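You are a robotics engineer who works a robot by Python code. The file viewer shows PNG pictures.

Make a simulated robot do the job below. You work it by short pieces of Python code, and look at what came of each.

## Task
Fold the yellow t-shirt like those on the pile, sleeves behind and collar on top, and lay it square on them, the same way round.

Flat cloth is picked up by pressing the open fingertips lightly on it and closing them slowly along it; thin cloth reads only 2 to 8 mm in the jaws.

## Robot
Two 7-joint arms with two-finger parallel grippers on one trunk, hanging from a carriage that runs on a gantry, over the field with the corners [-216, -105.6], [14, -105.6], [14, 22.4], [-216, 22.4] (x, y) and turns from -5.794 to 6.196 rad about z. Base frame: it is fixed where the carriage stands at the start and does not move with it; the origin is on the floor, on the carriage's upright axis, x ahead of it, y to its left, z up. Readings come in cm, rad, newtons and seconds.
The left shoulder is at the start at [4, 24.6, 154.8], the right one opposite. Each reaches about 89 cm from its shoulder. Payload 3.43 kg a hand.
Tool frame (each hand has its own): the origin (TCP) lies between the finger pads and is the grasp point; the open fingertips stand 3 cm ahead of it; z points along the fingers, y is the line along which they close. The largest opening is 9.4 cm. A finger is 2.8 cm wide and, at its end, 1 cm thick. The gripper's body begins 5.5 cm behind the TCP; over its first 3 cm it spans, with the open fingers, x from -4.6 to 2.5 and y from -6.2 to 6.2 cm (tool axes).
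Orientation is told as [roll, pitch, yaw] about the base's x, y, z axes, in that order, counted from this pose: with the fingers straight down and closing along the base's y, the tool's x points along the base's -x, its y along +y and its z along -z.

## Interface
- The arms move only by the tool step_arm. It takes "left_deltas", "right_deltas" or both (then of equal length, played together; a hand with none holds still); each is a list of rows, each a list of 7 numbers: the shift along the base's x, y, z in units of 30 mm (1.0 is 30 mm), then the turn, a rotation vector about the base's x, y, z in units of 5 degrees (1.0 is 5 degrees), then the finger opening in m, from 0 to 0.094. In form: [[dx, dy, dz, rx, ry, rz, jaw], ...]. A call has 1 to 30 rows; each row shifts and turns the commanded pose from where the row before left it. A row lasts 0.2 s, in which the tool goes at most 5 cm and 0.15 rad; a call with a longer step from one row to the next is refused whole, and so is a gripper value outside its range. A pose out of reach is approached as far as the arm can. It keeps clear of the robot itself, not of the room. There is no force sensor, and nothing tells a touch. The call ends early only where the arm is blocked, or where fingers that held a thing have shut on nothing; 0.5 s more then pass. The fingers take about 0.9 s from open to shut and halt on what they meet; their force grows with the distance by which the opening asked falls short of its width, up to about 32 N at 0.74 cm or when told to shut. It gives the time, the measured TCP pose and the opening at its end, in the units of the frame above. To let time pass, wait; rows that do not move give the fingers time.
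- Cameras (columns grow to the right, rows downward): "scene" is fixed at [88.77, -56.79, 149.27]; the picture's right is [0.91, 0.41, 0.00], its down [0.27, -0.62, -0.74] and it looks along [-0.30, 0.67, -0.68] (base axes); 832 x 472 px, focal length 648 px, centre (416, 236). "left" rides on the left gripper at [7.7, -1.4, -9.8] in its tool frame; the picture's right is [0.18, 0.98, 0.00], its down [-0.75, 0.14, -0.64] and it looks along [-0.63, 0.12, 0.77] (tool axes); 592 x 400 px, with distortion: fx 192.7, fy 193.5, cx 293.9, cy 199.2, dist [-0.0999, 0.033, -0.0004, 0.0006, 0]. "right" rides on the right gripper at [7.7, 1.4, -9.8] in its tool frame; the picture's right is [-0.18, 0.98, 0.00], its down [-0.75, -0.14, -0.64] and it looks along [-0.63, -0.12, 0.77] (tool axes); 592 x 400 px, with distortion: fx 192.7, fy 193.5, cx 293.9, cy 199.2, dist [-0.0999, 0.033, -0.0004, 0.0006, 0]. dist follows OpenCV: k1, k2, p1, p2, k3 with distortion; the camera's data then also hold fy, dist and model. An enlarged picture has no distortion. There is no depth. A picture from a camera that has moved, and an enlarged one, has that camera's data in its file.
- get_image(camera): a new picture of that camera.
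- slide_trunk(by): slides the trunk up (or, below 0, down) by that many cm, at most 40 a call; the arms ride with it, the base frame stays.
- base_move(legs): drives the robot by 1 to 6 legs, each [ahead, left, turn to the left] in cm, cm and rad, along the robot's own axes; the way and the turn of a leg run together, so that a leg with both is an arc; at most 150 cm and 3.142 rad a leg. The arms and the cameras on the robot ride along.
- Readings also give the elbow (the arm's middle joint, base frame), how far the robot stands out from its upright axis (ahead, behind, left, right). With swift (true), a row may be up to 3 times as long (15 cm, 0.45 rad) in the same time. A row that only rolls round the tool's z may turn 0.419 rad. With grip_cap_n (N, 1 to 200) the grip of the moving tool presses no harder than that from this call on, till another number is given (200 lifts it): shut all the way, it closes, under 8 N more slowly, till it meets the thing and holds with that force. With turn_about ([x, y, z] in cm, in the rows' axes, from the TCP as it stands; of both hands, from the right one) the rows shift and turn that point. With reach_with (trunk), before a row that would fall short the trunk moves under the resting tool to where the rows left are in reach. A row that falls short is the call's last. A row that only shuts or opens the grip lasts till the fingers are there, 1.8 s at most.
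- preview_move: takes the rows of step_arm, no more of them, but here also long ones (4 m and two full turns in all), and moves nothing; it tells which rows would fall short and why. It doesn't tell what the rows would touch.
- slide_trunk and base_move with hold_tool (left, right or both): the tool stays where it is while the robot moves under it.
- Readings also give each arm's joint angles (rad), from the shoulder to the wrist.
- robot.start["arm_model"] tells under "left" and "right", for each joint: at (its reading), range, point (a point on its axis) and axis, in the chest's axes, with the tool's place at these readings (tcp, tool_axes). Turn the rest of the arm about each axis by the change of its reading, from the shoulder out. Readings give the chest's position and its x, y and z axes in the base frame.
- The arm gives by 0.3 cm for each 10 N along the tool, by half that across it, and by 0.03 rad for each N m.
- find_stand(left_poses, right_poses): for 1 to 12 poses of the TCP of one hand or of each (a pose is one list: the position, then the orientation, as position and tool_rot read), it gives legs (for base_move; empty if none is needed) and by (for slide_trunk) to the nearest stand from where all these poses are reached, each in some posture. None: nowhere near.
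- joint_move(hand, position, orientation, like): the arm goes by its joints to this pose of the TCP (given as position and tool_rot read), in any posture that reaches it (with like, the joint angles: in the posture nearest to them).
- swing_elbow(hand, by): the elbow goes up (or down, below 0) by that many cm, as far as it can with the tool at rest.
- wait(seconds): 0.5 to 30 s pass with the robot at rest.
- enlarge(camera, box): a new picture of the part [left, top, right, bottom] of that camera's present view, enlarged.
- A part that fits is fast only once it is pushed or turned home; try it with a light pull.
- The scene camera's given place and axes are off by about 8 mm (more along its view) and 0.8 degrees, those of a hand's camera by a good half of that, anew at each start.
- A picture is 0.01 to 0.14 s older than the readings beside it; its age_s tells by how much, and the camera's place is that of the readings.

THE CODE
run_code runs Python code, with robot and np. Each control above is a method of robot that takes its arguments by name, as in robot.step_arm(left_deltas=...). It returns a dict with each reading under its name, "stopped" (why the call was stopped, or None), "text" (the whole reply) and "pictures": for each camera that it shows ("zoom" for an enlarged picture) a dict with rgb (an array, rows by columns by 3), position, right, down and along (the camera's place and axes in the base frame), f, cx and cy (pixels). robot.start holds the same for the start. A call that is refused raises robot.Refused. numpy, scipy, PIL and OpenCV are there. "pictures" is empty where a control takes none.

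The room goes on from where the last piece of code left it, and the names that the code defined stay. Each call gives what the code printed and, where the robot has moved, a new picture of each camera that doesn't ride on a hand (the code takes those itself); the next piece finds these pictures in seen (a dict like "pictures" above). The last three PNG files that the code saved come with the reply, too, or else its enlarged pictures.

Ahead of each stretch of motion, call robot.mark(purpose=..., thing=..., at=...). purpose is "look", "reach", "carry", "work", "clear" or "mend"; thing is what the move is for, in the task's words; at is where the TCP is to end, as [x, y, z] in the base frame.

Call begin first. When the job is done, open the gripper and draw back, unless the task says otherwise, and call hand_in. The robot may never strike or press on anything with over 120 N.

Request:
begin()

```text
The code runs in /workdir/runs/start0.
time: 0.0
left_position: [46.62, 17.33, 106.68]
left_tool_rot: [0.0, 0.0, 0.0]
left_finger_gap: 9.4
left_joint angles: [0.12, -0.023, -0.164, 1.649, -0.014, -1.772, 0.18]
left_elbow: [11.1, 23.3, 121.6]
right_position: [43.8, -24.9, 104.66]
right_tool_rot: [0.0, 0.0, 0.0]
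right_finger_gap: 9.4
right_joint angles: [0.016, 0.0, 0.007, 1.716, 0.0, -1.731, -0.009]
right_elbow: [7.7, -24.6, 121.0]
trunk travel left (down, up): [-78.1, 0.0]
robot x, y, heading: [0.01, 0.17, 0.0]
stands out: [51.0, 9.0, 30.0, 31.0]
chest position: [-0.0, -0.0, 154.8]
chest axes: [[1.0, 0.0, 0.0], [0.0, 1.0, 0.0], [0.0, 0.0, 1.0]]
at 0 s; pictures: scene
```

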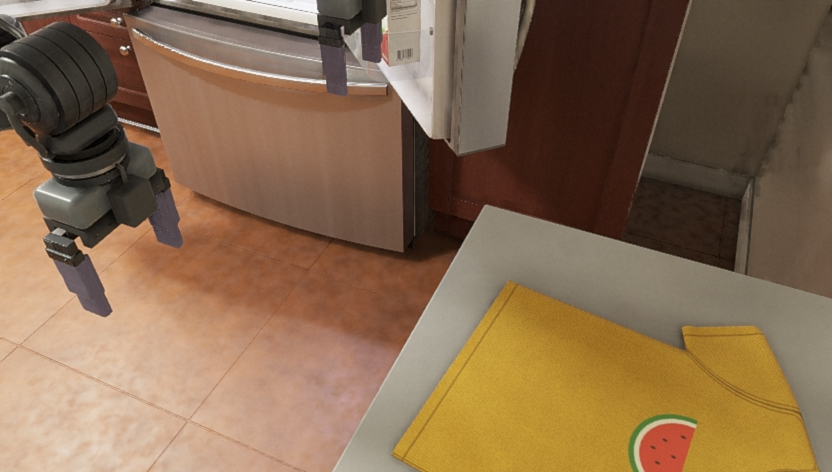

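```python
from PIL import Image
import json
print({k:v for k,v in robot.start.items() if k not in ('pictures',)})
for c in ['left','right','scene']:
    r=robot.get_image(camera=c)
    p=r['pictures'][c]
    print(c,{k:v for k,v in p.items() if k!='rgb'})
    Image.fromarray(p['rgb']).save(f'{c}0.png')
```

```text
{'stopped': None, 'text': 'time: 0.0\nleft_position: [46.62, 17.33, 106.68]\nleft_tool_rot: [0.0, 0.0, 0.0]\nleft_finger_gap: 9.4\nleft_joint angles: [0.12, -0.023, -0.164, 1.649, -0.014, -1.772, 0.18]\nleft_elbow: [11.1, 23.3, 121.6]\nright_position: [43.8, -24.9, 104.66]\nright_tool_rot: [0.0, 0.0, 0.0]\nright_finger_gap: 9.4\nright_joint angles: [0.016, 0.0, 0.007, 1.716, 0.0, -1.731, -0.009]\nright_elbow: [7.7, -24.6, 121.0]\ntrunk travel left (down, up): [-78.1, 0.0]\nrobot x, y, heading: [0.01, 0.17, 0.0]\nstands out: [51.0, 9.0, 30.0, 31.0]\nchest position: [-0.0, -0.0, 154.8]\nchest axes: [[1.0, 0.0, 0.0], [0.0, 1.0, 0.0], [0.0, 0.0, 1.0]]', 'time': 0.0, 'left_position': [46.62, 17.33, 106.68], 'left_tool_rot': [0.0, 0.0, 0.0], 'left_finger_gap': 9.4, 'left_joint angles': [0.12, -0.023, -0.164, 1.649, -0.014, -1.772, 0.18], 'left_elbow': [11.1, 23.3, 121.6], 'right_position': [43.8, -24.9, 104.66], 'right_tool_rot': [0.0, 0.0, 0.0], 'right_finger_gap': 9.4, 'right_joint angles': [0.016, 0.0, 0.007, 1.716, 0.0, -1.731, -0.009], 'right_elbow': [7.7, -24.6, 121.0], 'trunk travel left (down, up)': [-78.1, 0.0], 'robot x, y, heading': [0.01, 0.17, 0.0], 'stands out': [51.0, 9.0, 30.0, 31.0], 'chest position': [-0.0, -0.0, 154.8], 'chest axes': [[1.0, 0.0, 0.0], [0.0, 1.0, 0.0], [0.0, 0.0, 1.0]], 'arm_model': {'left': {'at': [0.1199, -0.02286, -0.16319, 1.64951, -0.01449, -1.77168, 0.17907], 'range': [[-1.15192, 2.96706], [-0.40143, 2.56563], [-2.56563, 2.56563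], [0.03491, 2.51327], [-1.46608, 1.46608], [-2.00713, 2.00713], [-3.00197, 3.00197]], 'point': [[4.0, 17.32, 0.0], [4.0, 24.62, 0.0], [5.22, 24.39, -10.09], [11.11, 23.34, -33.25], [39.09, 18.69, -30.67], [46.63, 17.33, -29.11], [46.63, 17.33, -34.61]], 'axis': [[0.0, -1.0, 0.0], [0.9928, 0.0, 0.1196], [-0.1196, 0.0228, 0.9926], [-0.164, -0.9865, 0.0029], [-0.1961, 0.0355, 0.9799], [-0.178, -0.984, 0.0], [0.0003, 0.0, 1.0]], 'slides': [False, False, False, False, False, False, False], 'tcp': [46.62, 17.33, -48.11], 'tool_axes': [[-1.0, 0.0, 0.0003], [0.0, 1.0, 0.0], [-0.0003, 0.0, -1.0]]}, 'right': {'at': [0.01553, 0.00017, 0.00698, 1.71601, 0.0007, -1.73154, -0.00803], 'range': [[-1.15192, 2.96706], [-0.40143, 2.56563], [-2.56563, 2.56563], [0.03491, 2.51327], [-1.46608, 1.46608], [-2.00713, 2.00713], [-3.00197, 3.00197]], 'point': [[4.0, -17.32, 0.0], [4.0, -24.62, 0.0], [4.16, -24.62, -10.16], [7.65, -24.65, -33.83], [36.09, -24.84, -32.38], [43.8, -24.9, -31.13], [43.8, -24.9, -36.63]], 'axis': [[0.0, -1.0, 0.0], [-0.9999, 0.0, -0.0155], [0.0155, -0.0002, -0.9999], [-0.007, -1.0, 0.0001], [0.16, -0.0012, -0.9871], [-0.0077, -1.0, -0.0001], [-0.0001, 0.0001, -1.0]], 'slides': [False, False, False, False, False, False, False], 'tcp': [43.8, -24.9, -50.13], 'tool_axes': [[-1.0, -0.0003, 0.0001], [-0.0003, 1.0, 0.0001], [-0.0001, 0.0001, -1.0]]}}}
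left {'position': array([ 38.98,  15.84, 116.42]), 'right': array([-0.1852,  0.9827,  0.0021]), 'down': array([0.7538, 0.1407, 0.6419]), 'along': array([ 0.6305,  0.1205, -0.7668]), 'f': 192.7, 'cx': 293.9, 'cy': 199.2, 'fy': 193.5, 'dist': array([-0.0999,  0.033 , -0.0004,  0.0006,  0.    ]), 'model': 'radial', 'age_s': 0.02}
right {'position': array([ 36.09, -23.42, 114.46]), 'right': array([0.1826, 0.9832, 0.0016]), 'down': array([ 0.7542, -0.1412,  0.6413]), 'along': array([ 0.6308, -0.1159, -0.7673]), 'f': 192.7, 'cx': 293.9, 'cy': 199.2, 'fy': 193.5, 'dist': array([-0.0999,  0.033 , -0.0004,  0.0006,  0.    ]), 'model': 'radial', 'age_s': 0.033}
scene {'position': array([ 88.77, -56.79, 149.27]), 'right': array([0.914 , 0.4058, 0.    ]), 'down': array([ 0.2743, -0.6178, -0.7369]), 'along': array([-0.299 ,  0.6735, -0.676 ]), 'f': 648.4, 'cx': 416.0, 'cy': 236.0, 'age_s': 0.024}
at 0 s; pictures: left0.png, right0.png, scene0.png
```

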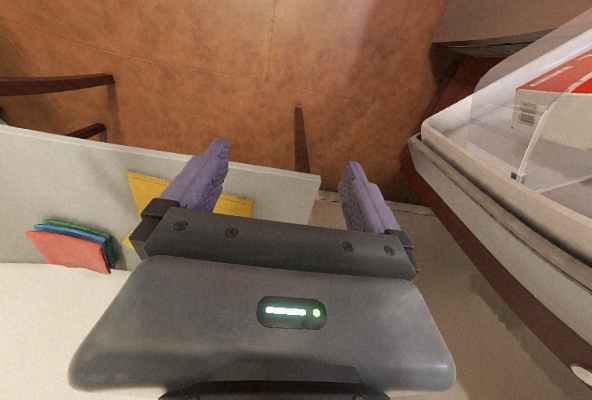

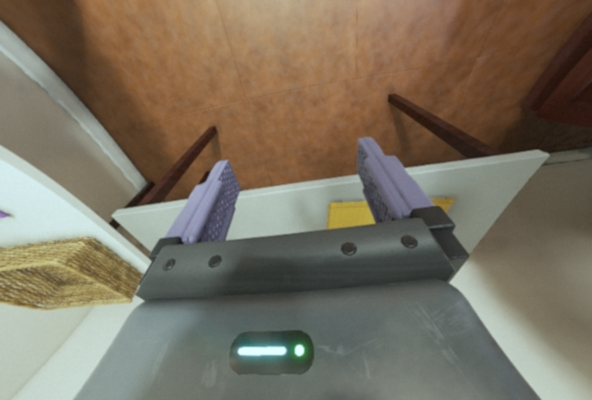

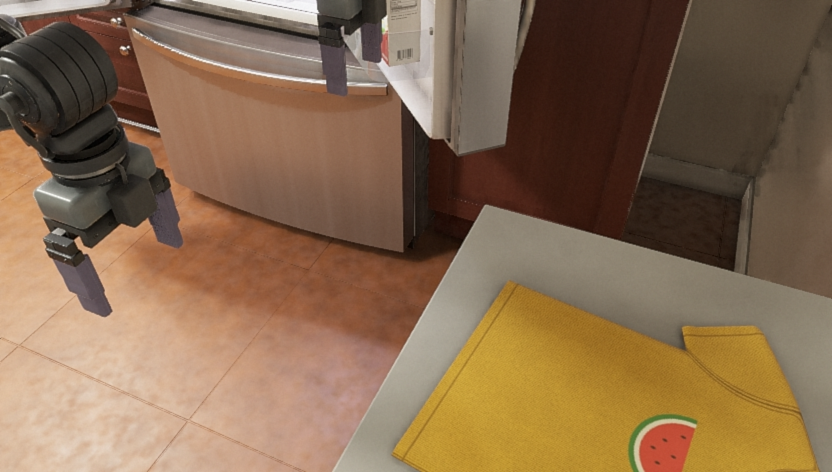

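```python
import cv2
def ray(p,u,v):
    if 'dist' in p and p.get('dist') is not None:
        K=np.array([[p['f'],0,p['cx']],[0,p.get('fy',p['f']),p['cy']],[0,0,1.]])
        q=cv2.undistortPointsIter(np.array([[[u,v]]],float),K,np.array(p['dist'],float),None,None,(cv2.TERM_CRITERIA_COUNT|cv2.TERM_CRITERIA_EPS,100,1e-9))[0,0]
        x,y=q
    else:
        x=(u-p['cx'])/p['f'];y=(v-p['cy'])/p.get('fy',p['f'])
    d=np.array(p['along'])+x*np.array(p['right'])+y*np.array(p['down'])
    return np.array(p['position'],float),d/np.linalg.norm(d)
def onz(p,u,v,z):
    o,d=ray(p,u,v); return o+d*(z-o[2])/d[2]
def tri(obs):
    A=np.zeros((3,3));b=np.zeros(3)
    R=[ray(*o) for o in obs]
    for o,d in R:
        M=np.eye(3)-np.outer(d,d);A+=M;b+=M@o
    X=np.linalg.solve(A,b)
    return X,[np.linalg.norm(np.cross(X-o,d)) for o,d in R]
def proj(p,X):
    X=np.atleast_2d(np.array(X,float))-np.array(p['position'])
    z=X@np.array(p['along']);x=X@np.array(p['right'])/z;y=X@np.array(p['down'])/z
    if p.get('dist') is not None:
        k1,k2,p1,p2,k3=p['dist'];r2=x*x+y*y;s=1+k1*r2+k2*r2*r2+k3*r2**3
        x,y=x*s+2*p1*x*y+p2*(r2+2*x*x), y*s+p1*(r2+2*y*y)+2*p2*x*y
    return np.stack([p['cx']+p['f']*x,p['cy']+p.get('fy',p['f'])*y],-1),z
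P0={c:robot.get_image(camera=c)['pictures'][c] for c in ['left','right','scene']}
print(tri([(P0['scene'],485,205),(P0['left'],320,176),(P0['right'],547,152)]))
print(tri([(P0['scene'],509,281),(P0['left'],254,199),(P0['right'],452,198)]))
print(tri([(P0['scene'],392,454),(P0['left'],127,172),(P0['right'],330,202)]))
z=robot.enlarge(camera='left',box=[0,160,160,290])['pictures']['zoom']; ZL=z
Image.fromarray(z['rgb']).save('z1.png');print({k:v for k,v in z.items() if k!='rgb'})
z=robot.enlarge(camera='scene',box=[380,190,832,472])['pictures']['zoom']
Image.fromarray(z['rgb']).save('z2.png')
```

```text
(array([63.77848536, 27.67019354, 76.86875086]), [np.float64(0.6820258108947289), np.float64(0.8405172722086326), np.float64(0.8407038397668675)])
(array([73.72144723, 11.75141361, 77.10685255]), [np.float64(0.28525243314360527), np.float64(0.46748961869487676), np.float64(0.4838019690180777)])
(array([ 69.94548685, -20.77096661,  76.83511287]), [np.float64(0.6142598436785728), np.float64(0.4731469271526802), np.float64(0.712322085117688)])
{'position': array([ 38.98,  15.84, 116.42]), 'right': array([-0.1852,  0.9827,  0.0021]), 'down': array([0.7538, 0.1407, 0.6419]), 'along': array([ 0.6305,  0.1205, -0.7668]), 'f': 548.3, 'cx': 931.5, 'cy': 119.9, 'age_s': 0.02}
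at 0 s; pictures: z1.png, z2.png
```

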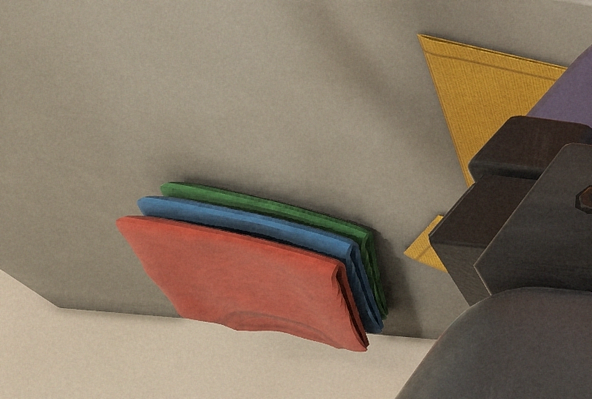

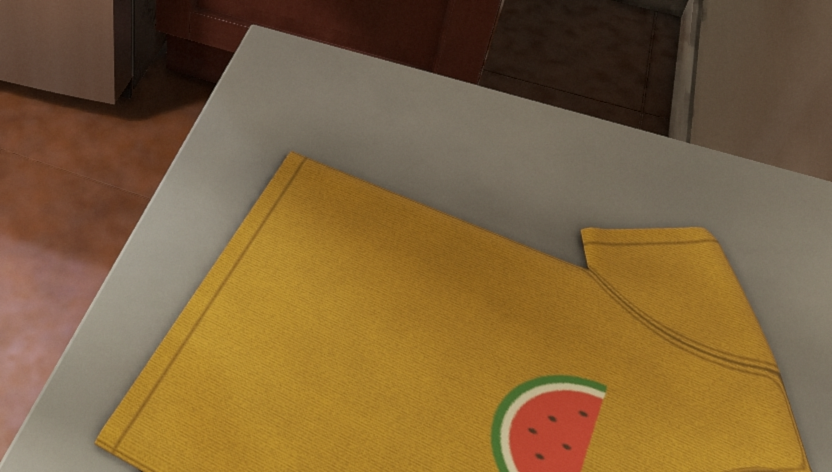

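```python
def topdown(p,z,x0,x1,y0,y1,s=8,grid=10):
    # image: up = +x, left = +y
    xs=np.arange(x1,x0,-1/s);ys=np.arange(y1,y0,-1/s)
    X,Y=np.meshgrid(xs,ys,indexing='ij')
    pts=np.stack([X,Y,np.full_like(X,z)],-1).reshape(-1,3)
    uv,zz=proj(p,pts)
    if p.get('dist') is not None:
        D=pts-np.array(p['position']); r=np.hypot(D@np.array(p['right']),D@np.array(p['down']))/np.maximum(zz,1e-6)
        uv[r>2.3]=-10
    uv[zz<=0]=-10
    m=uv.reshape(len(xs),len(ys),2).astype(np.float32)
    im=cv2.remap(np.ascontiguousarray(p['rgb']),m[...,0],m[...,1],cv2.INTER_CUBIC)
    if grid: drawgrid(im,x0,x1,y0,y1,s,grid)
    return im
def drawgrid(im,x0,x1,y0,y1,s,grid):
    ov=im.copy()
    for x in np.arange(np.ceil(x0/grid)*grid,x1,grid):
        r=int(round((x1-x)*s));cv2.line(ov,(0,r),(im.shape[1],r),(0,255,255),1)
    for y in np.arange(np.ceil(y0/grid)*grid,y1,grid):
        c=int(round((y1-y)*s));cv2.line(ov,(c,0),(c,im.shape[0]),(0,255,255),1)
    im[:]=(0.7*im+0.3*ov).astype(np.uint8)
    for x in np.arange(np.ceil(x0/grid)*grid,x1,grid):
        r=int(round((x1-x)*s));cv2.putText(im,'%g'%x,(2,r-2),0,0.4,(255,255,255),1)
    for y in np.arange(np.ceil(y0/grid)*grid,y1,grid):
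        c=int(round((y1-y)*s));cv2.putText(im,'%g'%y,(c+2,12),0,0.4,(255,255,255),1)
for c in P0:
    Image.fromarray(topdown(P0[c],76.8,40,150,-110,50,s=6)).save(f't_{c}.png')
for uv in [(509,281),(392,454),(685,349),(682,326),(757,325),(800,413),(485,205),(332,472),(832,297)]:
    print(uv,onz(P0['scene'],*uv,77).round(1))
```

```text
(509, 281) [74.  11.7 77. ]
(392, 454) [ 69.9 -21.5  77. ]
(685, 349) [100.3   9.2  77. ]
(682, 326) [99.4 13.2 77. ]
(757, 325) [109.2  17.8  77. ]
(800, 413) [114.9   4.6  77. ]
(485, 205) [64.5 27.4 77. ]
(332, 472) [ 64.5 -26.5  77. ]
(832, 297) [119.1  28.1  77. ]
at 0 s; pictures: t_left.png, t_right.png, t_scene.png
```

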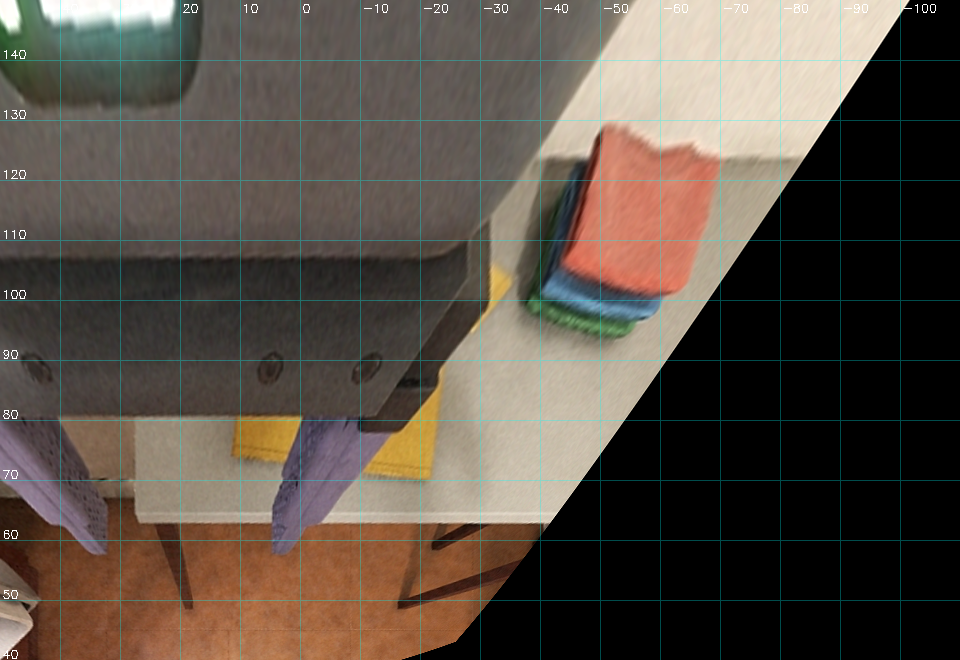

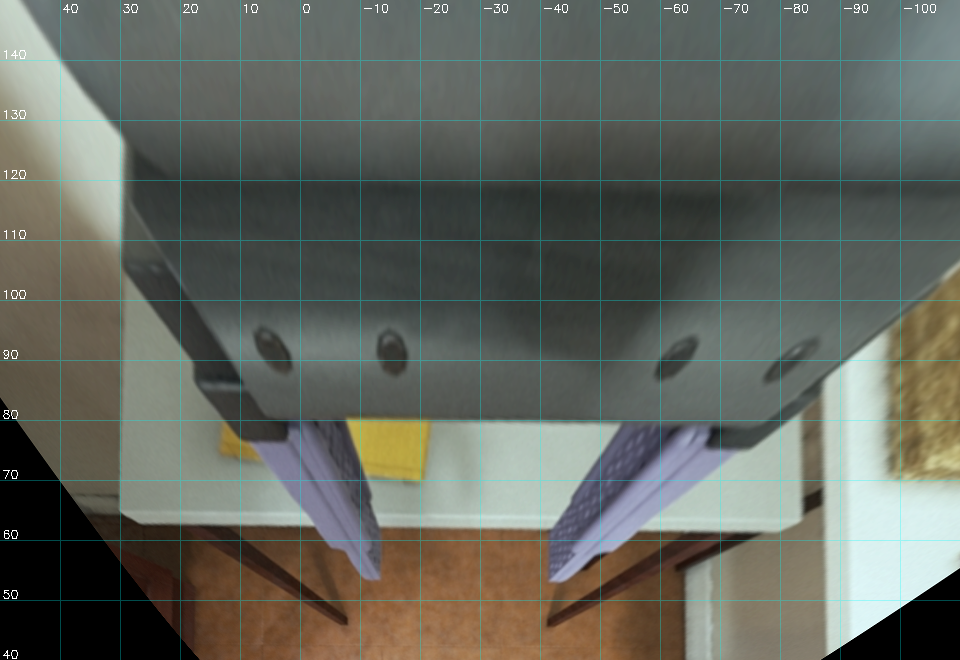

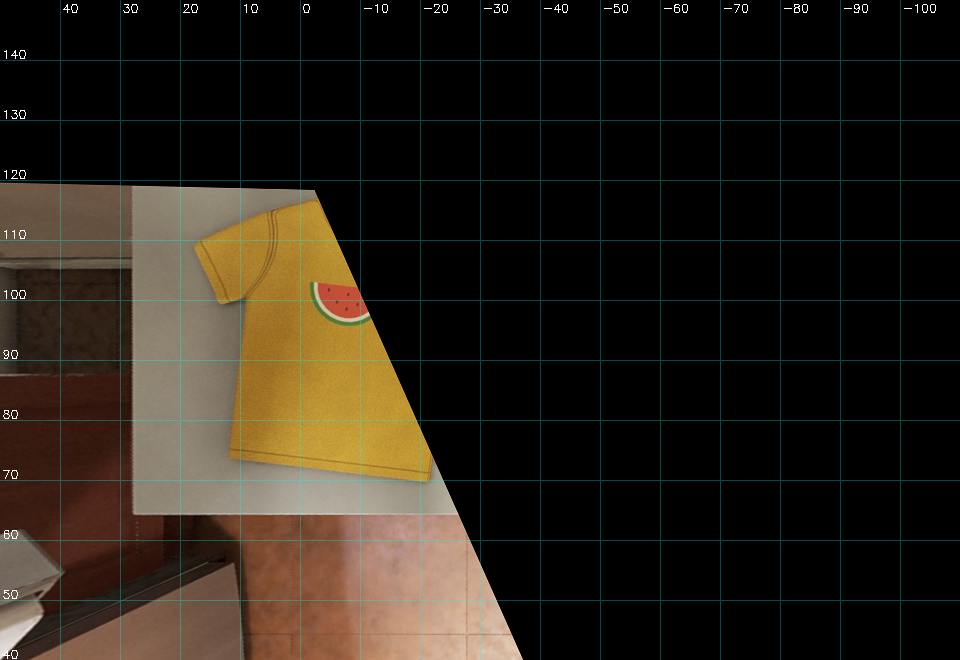

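```python
from scipy.spatial.transform import Rotation as Rot
from scipy.optimize import least_squares
AM=robot.start['arm_model']
R0=np.diag([-1.,1,-1])
def rpy2R(rpy): return Rot.from_euler('xyz',rpy).as_matrix()@R0
def R2rpy(R): return Rot.from_matrix(R@R0.T).as_euler('xyz')
def fk(h,q):
    m=AM[h];R=np.eye(3);t=np.zeros(3);pts=[]
    for i in range(7):
        a=np.array(m['axis'][i]);a=a/np.linalg.norm(a);p=np.array(m['point'][i])
        pts.append(R@p+t)
        Ri=Rot.from_rotvec(a*(q[i]-m['at'][i])).as_matrix()
        t=R@(p-Ri@p)+t;R=R@Ri
    return R@np.array(m['tcp'])+t,R@np.array(m['tool_axes']).T,np.array(pts)
def Rz(a): return Rot.from_euler('z',a).as_matrix()
def ik(h,pos,R,stand,q0=None,margin=0.05):
    bx,by,th,cz=stand
    pl=Rz(-th)@(np.array(pos)-[bx,by,cz]);Rl=Rz(-th)@R
    rg=np.array(AM[h]['range']);lo=rg[:,0]+margin;hi=rg[:,1]-margin
    if q0 is None:q0=np.array([0.8,0.1,0,1.0,0,-1.5,0])
    q0=np.clip(q0,lo+1e-3,hi-1e-3)
    def f(q):
        p,Rr,_=fk(h,q)
        return np.r_[p-pl,20*Rot.from_matrix(Rr@Rl.T).as_rotvec(),0.02*(q-q0)]
    s=least_squares(f,q0,bounds=(lo,hi),max_nfev=60)
    pts=fk(h,s.x)[2]@Rz(th).T+[bx,by,cz]
    return s.x,np.linalg.norm(s.fun[:6]),pts
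print(fk('left',np.zeros(7))[2].round(1),fk('left',np.zeros(7))[0].round(1))
z=robot.enlarge(camera='left',box=[380,0,592,260])['pictures']['zoom'];Image.fromarray(z['rgb']).save('z1.png');ZD1=z
z=robot.enlarge(camera='scene',box=[300,0,600,200])['pictures']['zoom'];Image.fromarray(z['rgb']).save('z2.png');ZD2=z
z=robot.enlarge(camera='left',box=[15,205,130,285])['pictures']['zoom'];Image.fromarray(z['rgb']).save('z3.png');ZP=z
print(tri([(P0['scene'],433,139),(P0['left'],424,124)]))
print(tri([(P0['scene'],457,155),(P0['left'],409,140)]))
```

```text
[[  4.   17.3   0. ]
 [  4.   24.6   0. ]
 [  4.   24.6 -10.2]
 [  7.1  24.6 -33.9]
 [  4.   24.6 -62.2]
 [  4.   24.6 -70. ]
 [  4.   24.6 -75.5]] [  4.   24.6 -89. ]
(array([46.69151375, 47.10674619, 73.84703288]), [np.float64(0.2644244809466588), np.float64(0.26442448094663457)])
(array([51.78316354, 47.93395337, 70.74762339]), [np.float64(0.23513034790041734), np.float64(0.23513034790040965)])
at 0 s; pictures: z1.png, z2.png, z3.png
```

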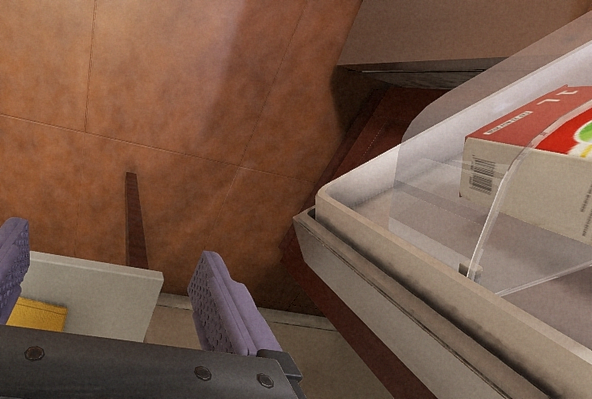

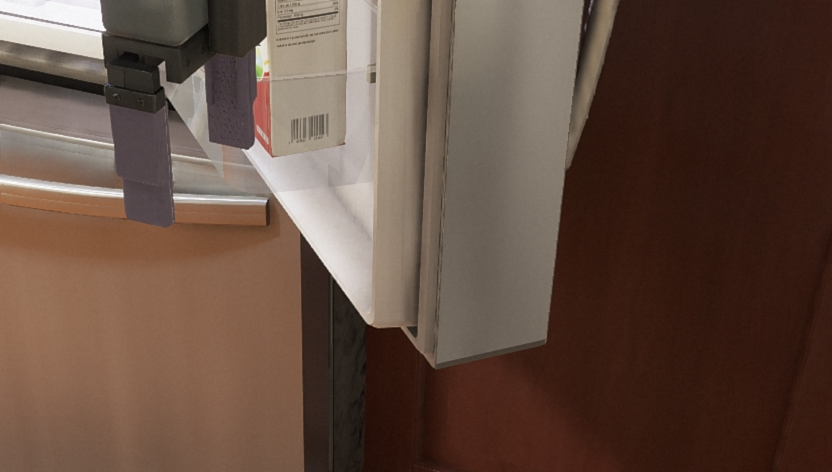

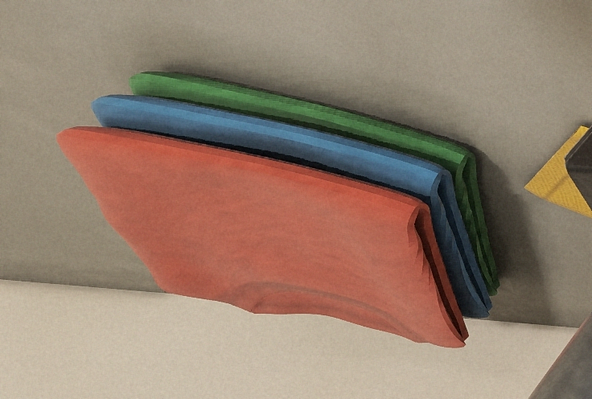

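```python
D=np.deg2rad
def Rt(yaw=0,pitch=0,roll=0,pitch_world=0):
    # tool-level pitch (fingers forward = positive) then yaw; pitch_world leans fingers toward +x
    return Rot.from_euler('y',-D(pitch_world)).as_matrix()@Rz(D(yaw))@Rot.from_euler('y',-D(pitch)).as_matrix()@Rot.from_euler('x',D(roll)).as_matrix()@R0
for cz in (118,122,126):
  st=(14,-8,0,cz);print('cz',cz)
  for h,p,R in [('left',(72.5,-13.4,80),Rt(-7)),('left',(50,-12,88),Rt(-7)),('right',(89,-17,80),Rt(-10,20)),('right',(86,-17,80),Rt(-10,15)),
              ('left',(68,19,116),Rt(-90,pitch_world=25)),('right',(68,-22,116),Rt(-90,pitch_world=25)),('left',(87,19,97),Rt(-90,pitch_world=10)),('right',(87,-22,97),Rt(-90,pitch_world=10)),
              ('left',(67,19,80),Rt(-90,pitch_world=45)),('right',(67,-22,80),Rt(-90,pitch_world=45))]:
    q,e,pts=ik(h,p,R,st);print(' ',h,p,round(e,2),q.round(2),pts[3].round(0))
```

```text
cz 118
  left (72.5, -13.4, 80) 0.0 [ 0.72 -0.35 -0.4   0.95  0.13 -1.74  0.28] [41.  4. 96.]
  left (50, -12, 88) 5.64 [ 0.11 -0.1  -0.72  2.06 -0.   -1.96  0.61] [24. 11. 85.]
  right (89, -17, 80) 0.0 [ 1.05 -0.2  -0.27  0.43  0.08 -1.17  0.42] [ 48. -25. 104.]
  right (86, -17, 80) 0.0 [ 0.92 -0.19 -0.25  0.66  0.13 -1.36  0.35] [ 46. -26. 100.]
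  left (68, 19, 116) 8.79 [ 0.66  0.01  0.05  2.11 -0.   -1.96 -1.62] [41. 17. 93.]
  right (68, -22, 116) 8.6 [ 0.7  -0.06 -0.23  2.06 -0.   -1.96  1.81] [ 42. -30.  94.]
  left (87, 19, 97) 0.0 [ 1.15  0.05  0.19  0.75 -0.72 -1.77 -1.  ] [ 50.  19. 107.]
  right (87, -22, 97) 0.0 [ 1.19 -0.18 -0.22  0.65  0.74 -1.72  1.11] [ 50. -26. 109.]
  left (67, 19, 80) 0.0 [ 0.02  0.57 -0.23  1.98 -0.46 -1.04 -0.6 ] [22. 34. 89.]
  right (67, -22, 80) 0.0 [-0.03 -0.22 -0.29  1.92  0.73 -1.02  0.97] [ 20. -24.  85.]
cz 122
  left (72.5, -13.4, 80) 0.0 [ 0.71 -0.35 -0.38  0.85  0.06 -1.63  0.33] [ 41.   4. 100.]
  left (50, -12, 88) 3.68 [ 0.11 -0.09 -0.72  1.97 -0.   -1.96  0.61] [24. 11. 89.]
  right (89, -17, 80) 0.55 [ 1.12 -0.21 -0.29  0.18 -0.   -0.98  0.52] [ 49. -25. 110.]
  right (86, -17, 80) 0.0 [ 0.96 -0.21 -0.22  0.47  0.17 -1.21  0.32] [ 47. -25. 106.]
  left (68, 19, 116) 7.3 [ 0.59  0.01  0.06  2.12 -0.   -1.96 -1.63] [39. 17. 96.]
  right (68, -22, 116) 7.14 [ 0.62 -0.05 -0.24  2.07 -0.   -1.96  1.81] [ 40. -30.  96.]
  left (87, 19, 97) 0.0 [ 1.11  0.07  0.14  0.72 -0.74 -1.68 -0.98] [ 50.  19. 110.]
  right (87, -22, 97) 0.0 [ 1.15 -0.19 -0.17  0.63  0.72 -1.63  1.11] [ 49. -26. 111.]
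  left (67, 19, 80) 0.0 [ 0.04  0.66 -0.39  1.9  -0.27 -0.94 -0.62] [22. 36. 95.]
  right (67, -22, 80) 0.0 [-0.08 -0.29 -0.18  1.84  0.55 -0.91  1.02] [ 18. -22.  90.]
cz 126
  left (72.5, -13.4, 80) 0.0 [ 0.74 -0.34 -0.36  0.7  -0.13 -1.5   0.5 ] [ 41.   4. 105.]
  left (50, -12, 88) 1.68 [ 0.11 -0.1  -0.72  1.88 -0.   -1.96  0.61] [24. 11. 93.]
  right (89, -17, 80) 1.76 [ 1.06 -0.2  -0.31  0.18 -0.   -0.89  0.53] [ 48. -25. 113.]
  right (86, -17, 80) 0.48 [ 1.06 -0.21 -0.26  0.18 -0.   -1.    0.5 ] [ 48. -25. 113.]
  left (68, 19, 116) 5.72 [ 0.52  0.    0.06  2.12 -0.   -1.96 -1.63] [38. 17. 98.]
  right (68, -22, 116) 5.6 [ 0.56 -0.03 -0.25  2.07 -0.   -1.96  1.82] [ 39. -31.  99.]
  left (87, 19, 97) 0.0 [ 1.07  0.09  0.08  0.67 -0.72 -1.57 -0.97] [ 49.  20. 113.]
  right (87, -22, 97) 0.0 [ 1.12 -0.21 -0.11  0.57  0.7  -1.52  1.11] [ 49. -25. 114.]
  left (67, 19, 80) 0.0 [ 0.04  0.65 -0.48  1.81 -0.13 -0.86 -0.69] [22. 36. 98.]
  right (67, -22, 80) 0.0 [-0.1  -0.35 -0.08  1.75  0.42 -0.8   1.04] [ 18. -21.  94.]
at 0 s; pictures: none, as the robot has not moved
```

```python
from scipy.interpolate import PchipInterpolator
S=dict(robot.start)
JAW={'left':0.094,'right':0.094}
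CMD={}
def upd(r):
    for k,v in r.items():
        if k!='pictures': S[k]=v
    if r.get('stopped'): print('STOPPED:',r['stopped'])
    return r
def pose(h): return np.array(S[h+'_position'],float),rpy2R(S[h+'_tool_rot'])
def show():
    for h in ('left','right'):
        print(h,S[h+'_position'],np.rad2deg(S[h+'_tool_rot']).round(1),'gap',S[h+'_finger_gap'],'q',S[h+'_joint angles'],'elbow',S[h+'_elbow'])
    print('t',S['time'],'base',S['robot x, y, heading'],'chest',S['chest position'])
def sample(h,wps,n,ease=True,start=None,knots=None):
    p0,Ra=start if start is not None else pose(h)
    P=[p0];Rs=[Ra];J=[JAW[h]]
    for w in wps:
        P.append(np.array(w[0],float) if w[0] is not None else P[-1]);Rs.append(w[1] if w[1] is not None else Rs[-1]);J.append(w[2] if len(w)>2 and w[2] is not None else J[-1])
    P=np.array(P)
    if knots is None:
        L=[max(np.linalg.norm(P[i+1]-P[i]),25*Rot.from_matrix(Rs[i+1]@Rs[i].T).magnitude(),1e-3) for i in range(len(P)-1)]
        k=np.r_[0,np.cumsum(L)];k/=k[-1]
    else: k=np.r_[0,knots]
    u=np.arange(1,n+1)/n
    if ease:
        a=min(0.25,3/n);v=1/(1-a)
        u=np.where(u<a,v*u*u/(2*a),np.where(u>1-a,1-v*(1-u)**2/(2*a),v*(u-a/2)))
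    u=np.clip(u,0,1)
    from scipy.spatial.transform import Slerp
    pp=PchipInterpolator(k,P)(u) if len(P)>2 else P[0]+u[:,None]*(P[1]-P[0])
    rr=Slerp(k,Rot.from_matrix(Rs))(u).as_matrix()
    return p0,Ra,pp,rr,np.interp(u,k,J)
def torows(p0,Ra,pp,rr,jj):
    rows=[]
    for p,R,j in zip(pp,rr,jj):
        rows.append([*((p-p0)/3),*(Rot.from_matrix(R@Ra.T).as_rotvec()/D(5)),float(j)]);p0,Ra=p,R
    return [[float(x) for x in r] for r in rows]
def plan(left=None,right=None,n=15,ease=True,knots=None,start={}):
    out={}
    for h,w in (('left',left),('right',right)):
        if w is not None: out[h+'_deltas']=torows(*sample(h,w,n,ease,start.get(h),knots))
    return out
def go(left=None,right=None,n=15,ease=True,knots=None,pre=False,start={},**kw):
    a=plan(left,right,n,ease,knots,start)
    if pre:
        for k,v in a.items():
            v=np.array(v);print(k,'max step',(3*np.linalg.norm(v[:,:3],axis=1)).max().round(2),(D(5)*np.linalg.norm(v[:,3:6],axis=1)).max().round(3))
        print(robot.preview_move(**a)['text']);return
    r=upd(robot.step_arm(**a,**kw))
    for k,v in a.items(): JAW[k[:-7]]=v[-1][6]
    return r
def pic(c): return robot.get_image(camera=c)['pictures'][c]
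def zoom(c,box): return robot.enlarge(camera=c,box=box)['pictures']['zoom']
def save(p,name): Image.fromarray(p['rgb'] if isinstance(p,dict) else p).save(name)
robot.mark(purpose='reach',thing='yellow t-shirt',at=[68,-10,122])
upd(robot.base_move(legs=[[14,-8,0]]));show()
go(left=[((68,-10,122),Rt(-7,30),0.045)],right=[((76,-42,126),Rt(0,30),0.094)],n=12,pre=True)
```

```text
left [60.27, 9.41, 106.68] [0. 0. 0.] gap 9.4 q [0.12, -0.023, -0.164, 1.649, -0.014, -1.772, 0.18] elbow [24.8, 15.4, 121.6]
right [57.44, -32.82, 104.67] [0. 0. 0.] gap 9.4 q [0.016, 0.0, 0.007, 1.716, 0.0, -1.731, -0.009] elbow [21.3, -32.6, 121.0]
t 1.6 base [13.28, -7.85, -0.001] chest [13.64, -7.93, 154.8]
left_deltas max step 2.88 0.06
right_deltas max step 3.3 0.058
every row is in reach
at 2 s; pictures: scene
```

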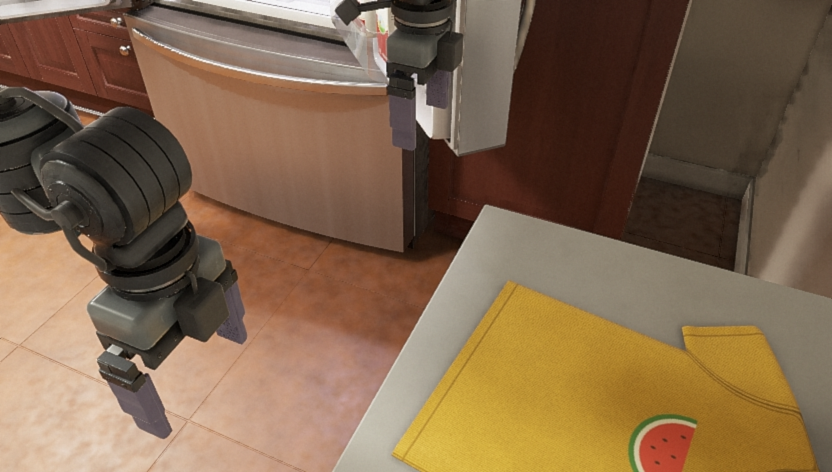

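```python
robot.mark(purpose='reach',thing='yellow t-shirt',at=[68,-10,121])
go(left=[((68,-10,121),Rt(-7,30),0.094)],right=[((75,-40,124),Rt(0,30),0.094)],n=12);show()
P1={c:pic(c) for c in ['left','right','scene']}
save(P1['left'],'a.png');save(P1['right'],'b.png')
```

```text
left [67.92, -10.01, 121.02] [  0.1 -29.8  -6.8] gap 9.4 q [0.442, 0.012, -0.735, 1.688, 0.07, -1.585, 0.559] elbow [34.3, 15.0, 125.1]
right [74.95, -40.0, 123.93] [  0.2 -29.8   0. ] gap 9.4 q [0.403, -0.031, 0.227, 1.717, -0.042, -1.595, -0.187] elbow [33.8, -32.2, 124.8]
t 5.1 base [13.33, -7.88, -0.001] chest [13.68, -7.94, 154.8]
at 5 s; pictures: scene, a.png, b.png
```

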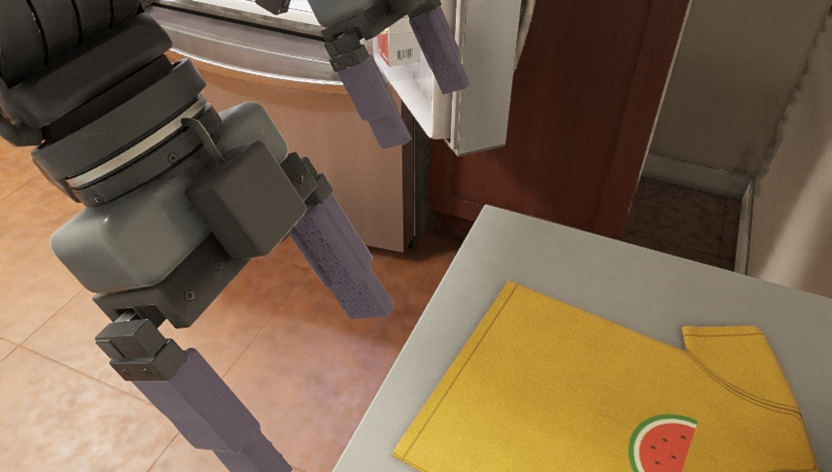

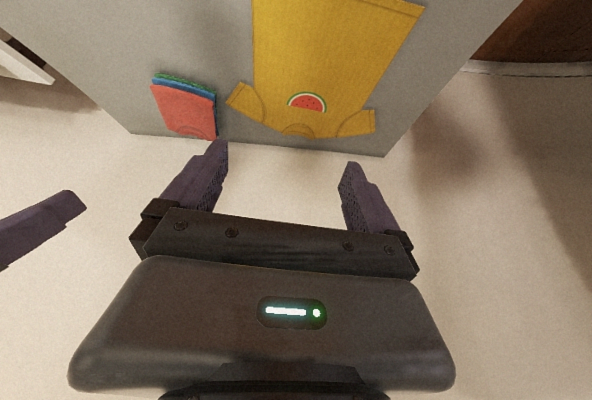

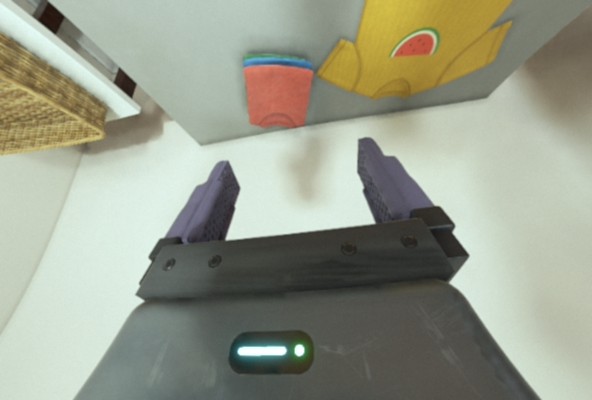

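```python
Z1L=zoom('left',[135,60,245,150]);Z1R=zoom('right',[225,42,335,135]);Z1S=zoom('left',[210,0,440,150])
save(Z1L,'a.png');save(Z1R,'b.png')
save(topdown(Z1S,76.8,64,124,-42,28,s=13,grid=5),'c.png')
print(Z1L['rgb'].shape,Z1R['rgb'].shape)
```

```text
(399, 592, 3) (399, 592, 3)
at 5 s; pictures: a.png, b.png, c.png
```

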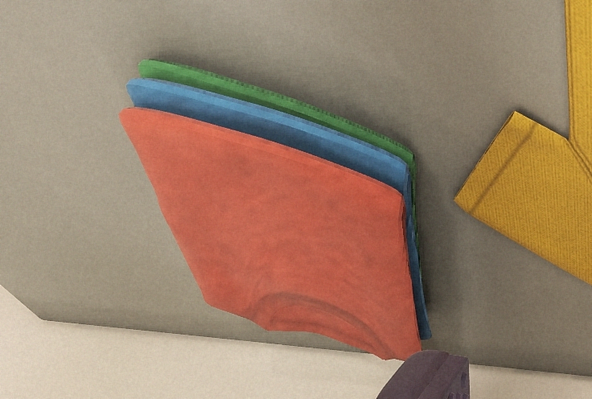

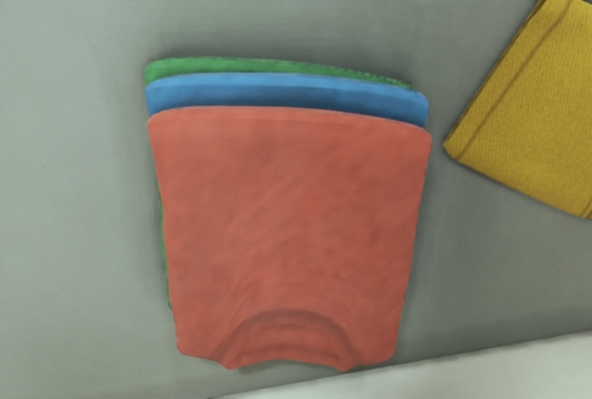

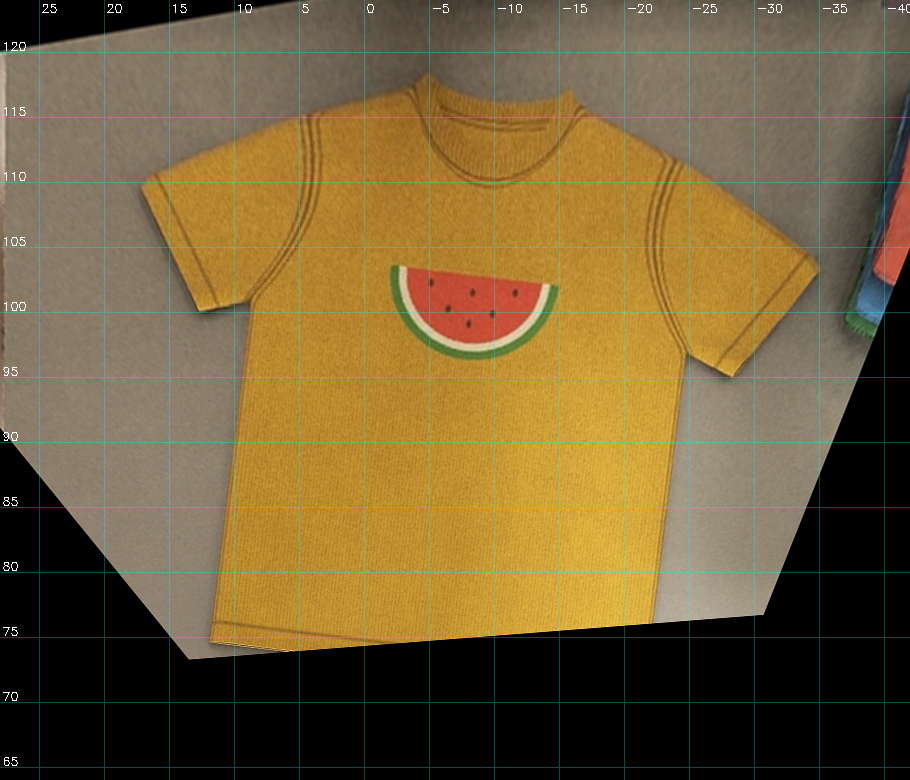

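```python
pts={'red near right':[(Z1L,120,113),(Z1R,148,121),(ZP,57,135)],
'red near left':[(Z1L,402,196),(Z1R,431,134),(ZP,424,201)],
'red far right':[(Z1L,208,304),(Z1R,180,353),(ZP,163,291)],
'collar right':[(Z1L,268,331),(Z1R,229,369),(ZP,256,313)],
'collar left':[(Z1L,385,359),(Z1R,344,372)],
'red far left':[(Z1R,391,361),(ZP,463,346)],
'green near right':[(Z1L,139,64),(Z1R,145,67),(ZP,131,78)],
'blue near right':[(Z1L,127,84),(Z1R,146,89),(ZP,92,104)],
'sleeve tip':[(Z1L,455,200),(Z1R,444,147),(ZP,525,188)],
}
for k,o in pts.items():
    X,e=tri(o);print(k,X.round(1),np.round(e,2))
save(topdown(Z1R,82.5,88,124,-66,-30,s=20,grid=5),'a.png')
save(topdown(Z1L,82.5,88,124,-66,-30,s=20,grid=5),'b.png')
```

```text
red near right [ 92.  -50.9  83.5] [0.51 0.33 0.21]
red near left [ 96.7 -34.8  82.9] [0.69 0.3  0.49]
red far right [109.6 -55.9  83.7] [0.45 0.24 0.22]
collar right [113.3 -52.9  83. ] [0.54 0.33 0.23]
collar left [115.  -43.3  83.8] [0.18 0.18]
red far left [114.5 -39.3  83.5] [0.22 0.22]
green near right [ 91.7 -51.   79.5] [0.6  0.4  0.25]
blue near right [ 91.6 -50.8  81.6] [0.53 0.36 0.22]
sleeve tip [101.  -33.6  78.5] [0.53 0.24 0.36]
at 5 s; pictures: a.png, b.png
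```

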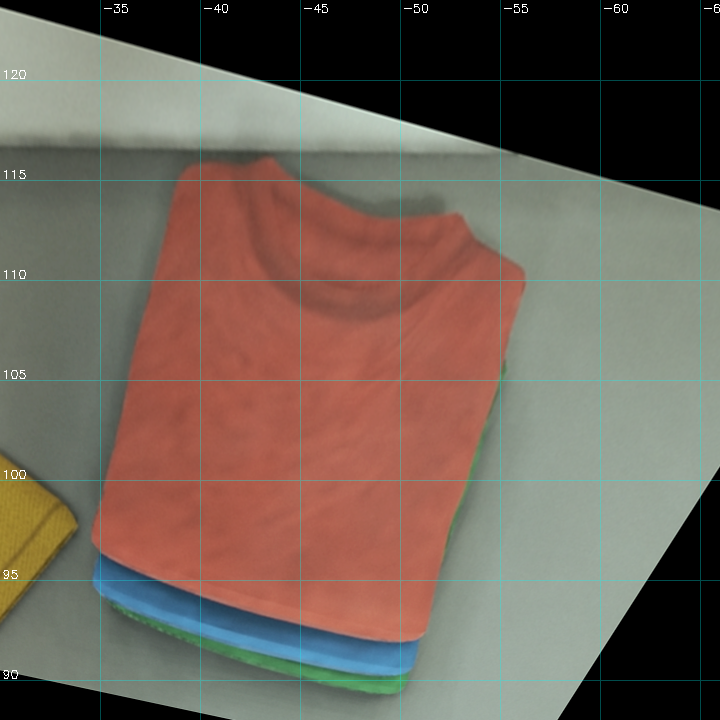

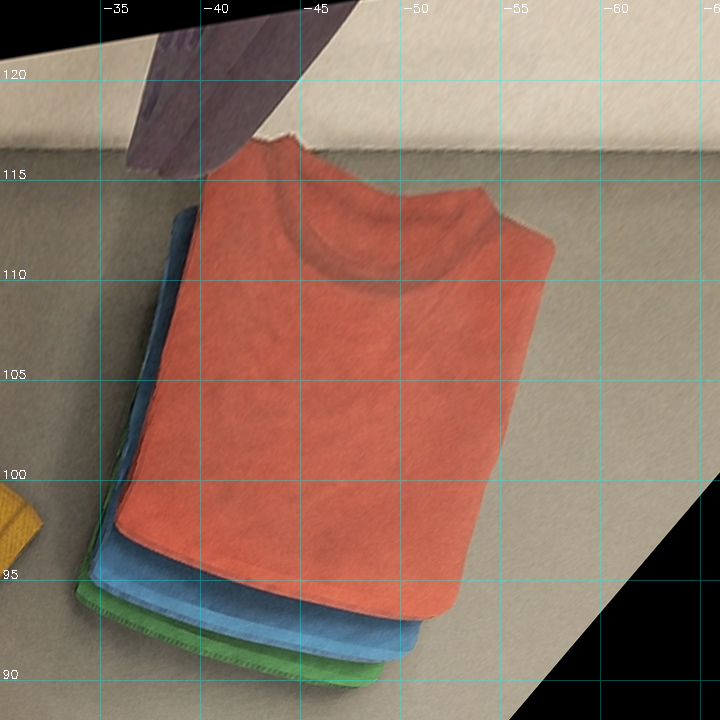

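```python
robot.mark(purpose='reach',thing='yellow t-shirt hem',at=[68,-10,87])
upd(robot.slide_trunk(by=-34));show()
P2={c:pic(c) for c in ['left','right','scene']}
save(P2['left'],'a.png');save(P2['right'],'b.png')
```

```text
left [67.98, -10.01, 87.08] [  0.1 -29.8  -6.8] gap 9.4 q [0.442, 0.009, -0.723, 1.688, 0.019, -1.587, 0.599] elbow [34.3, 14.9, 91.1]
right [74.93, -39.95, 90.01] [  0.2 -29.8   0. ] gap 9.4 q [0.401, -0.03, 0.218, 1.721, -0.014, -1.597, -0.206] elbow [33.7, -32.2, 90.8]
t 9.8 base [13.33, -7.88, -0.001] chest [13.69, -7.95, 120.79]
at 10 s; pictures: scene, a.png, b.png
```

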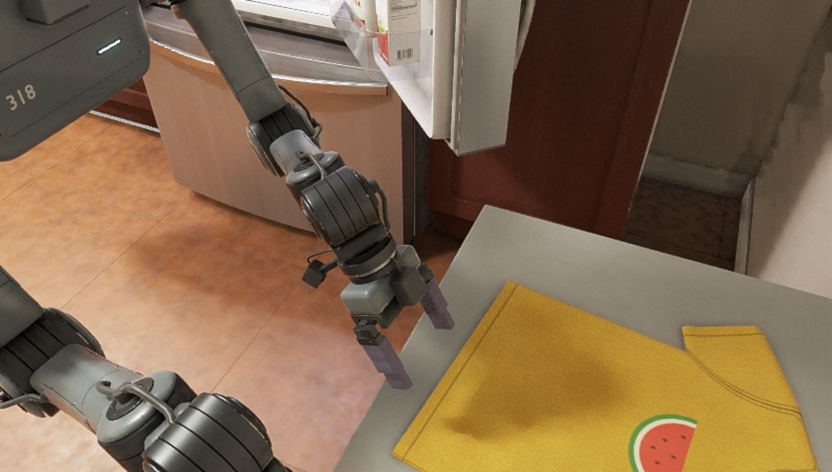

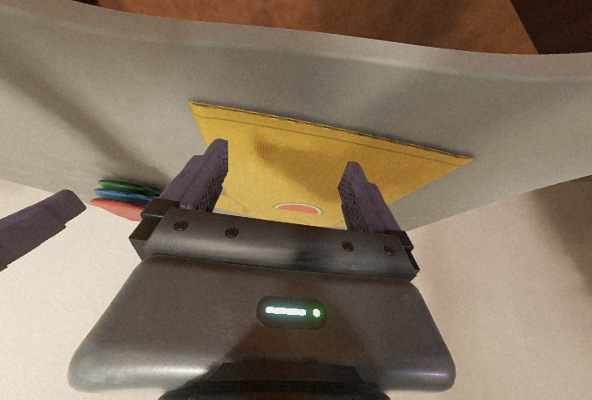

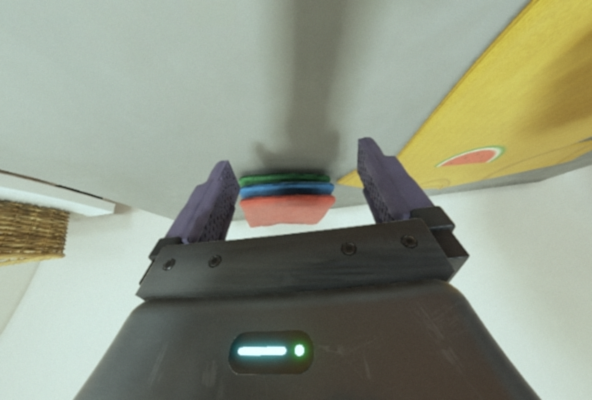

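```python
Z2a=zoom('left',[170,80,270,150]);Z2b=zoom('left',[390,120,490,190]);Z2c=zoom('right',[225,155,365,240])
Z2d=zoom('left',[250,170,350,235])
def mosaic(ims,cols=2):
    ims=[i['rgb'] if isinstance(i,dict) else i for i in ims]
    h=max(i.shape[0] for i in ims);w=max(i.shape[1] for i in ims)
    rows=(len(ims)+cols-1)//cols
    M=np.zeros((rows*h,cols*w,3),np.uint8)
    for k,i in enumerate(ims): M[k//cols*h:k//cols*h+i.shape[0],k%cols*w:k%cols*w+i.shape[1]]=i
    return M
save(mosaic([Z2a,Z2b,Z2c,Z2d]),'a.png')
Z2s=zoom('scene',[380,190,832,472]);save(Z2s,'b.png');save(Z1S,'c.png')
print([z['rgb'].shape for z in (Z2a,Z2b,Z2c,Z2d,Z2s,Z1S)])
```

```text
[(399, 592, 3), (399, 592, 3), (399, 592, 3), (399, 592, 3), (472, 832, 3), (399, 592, 3)]
at 10 s; pictures: a.png, b.png, c.png
```

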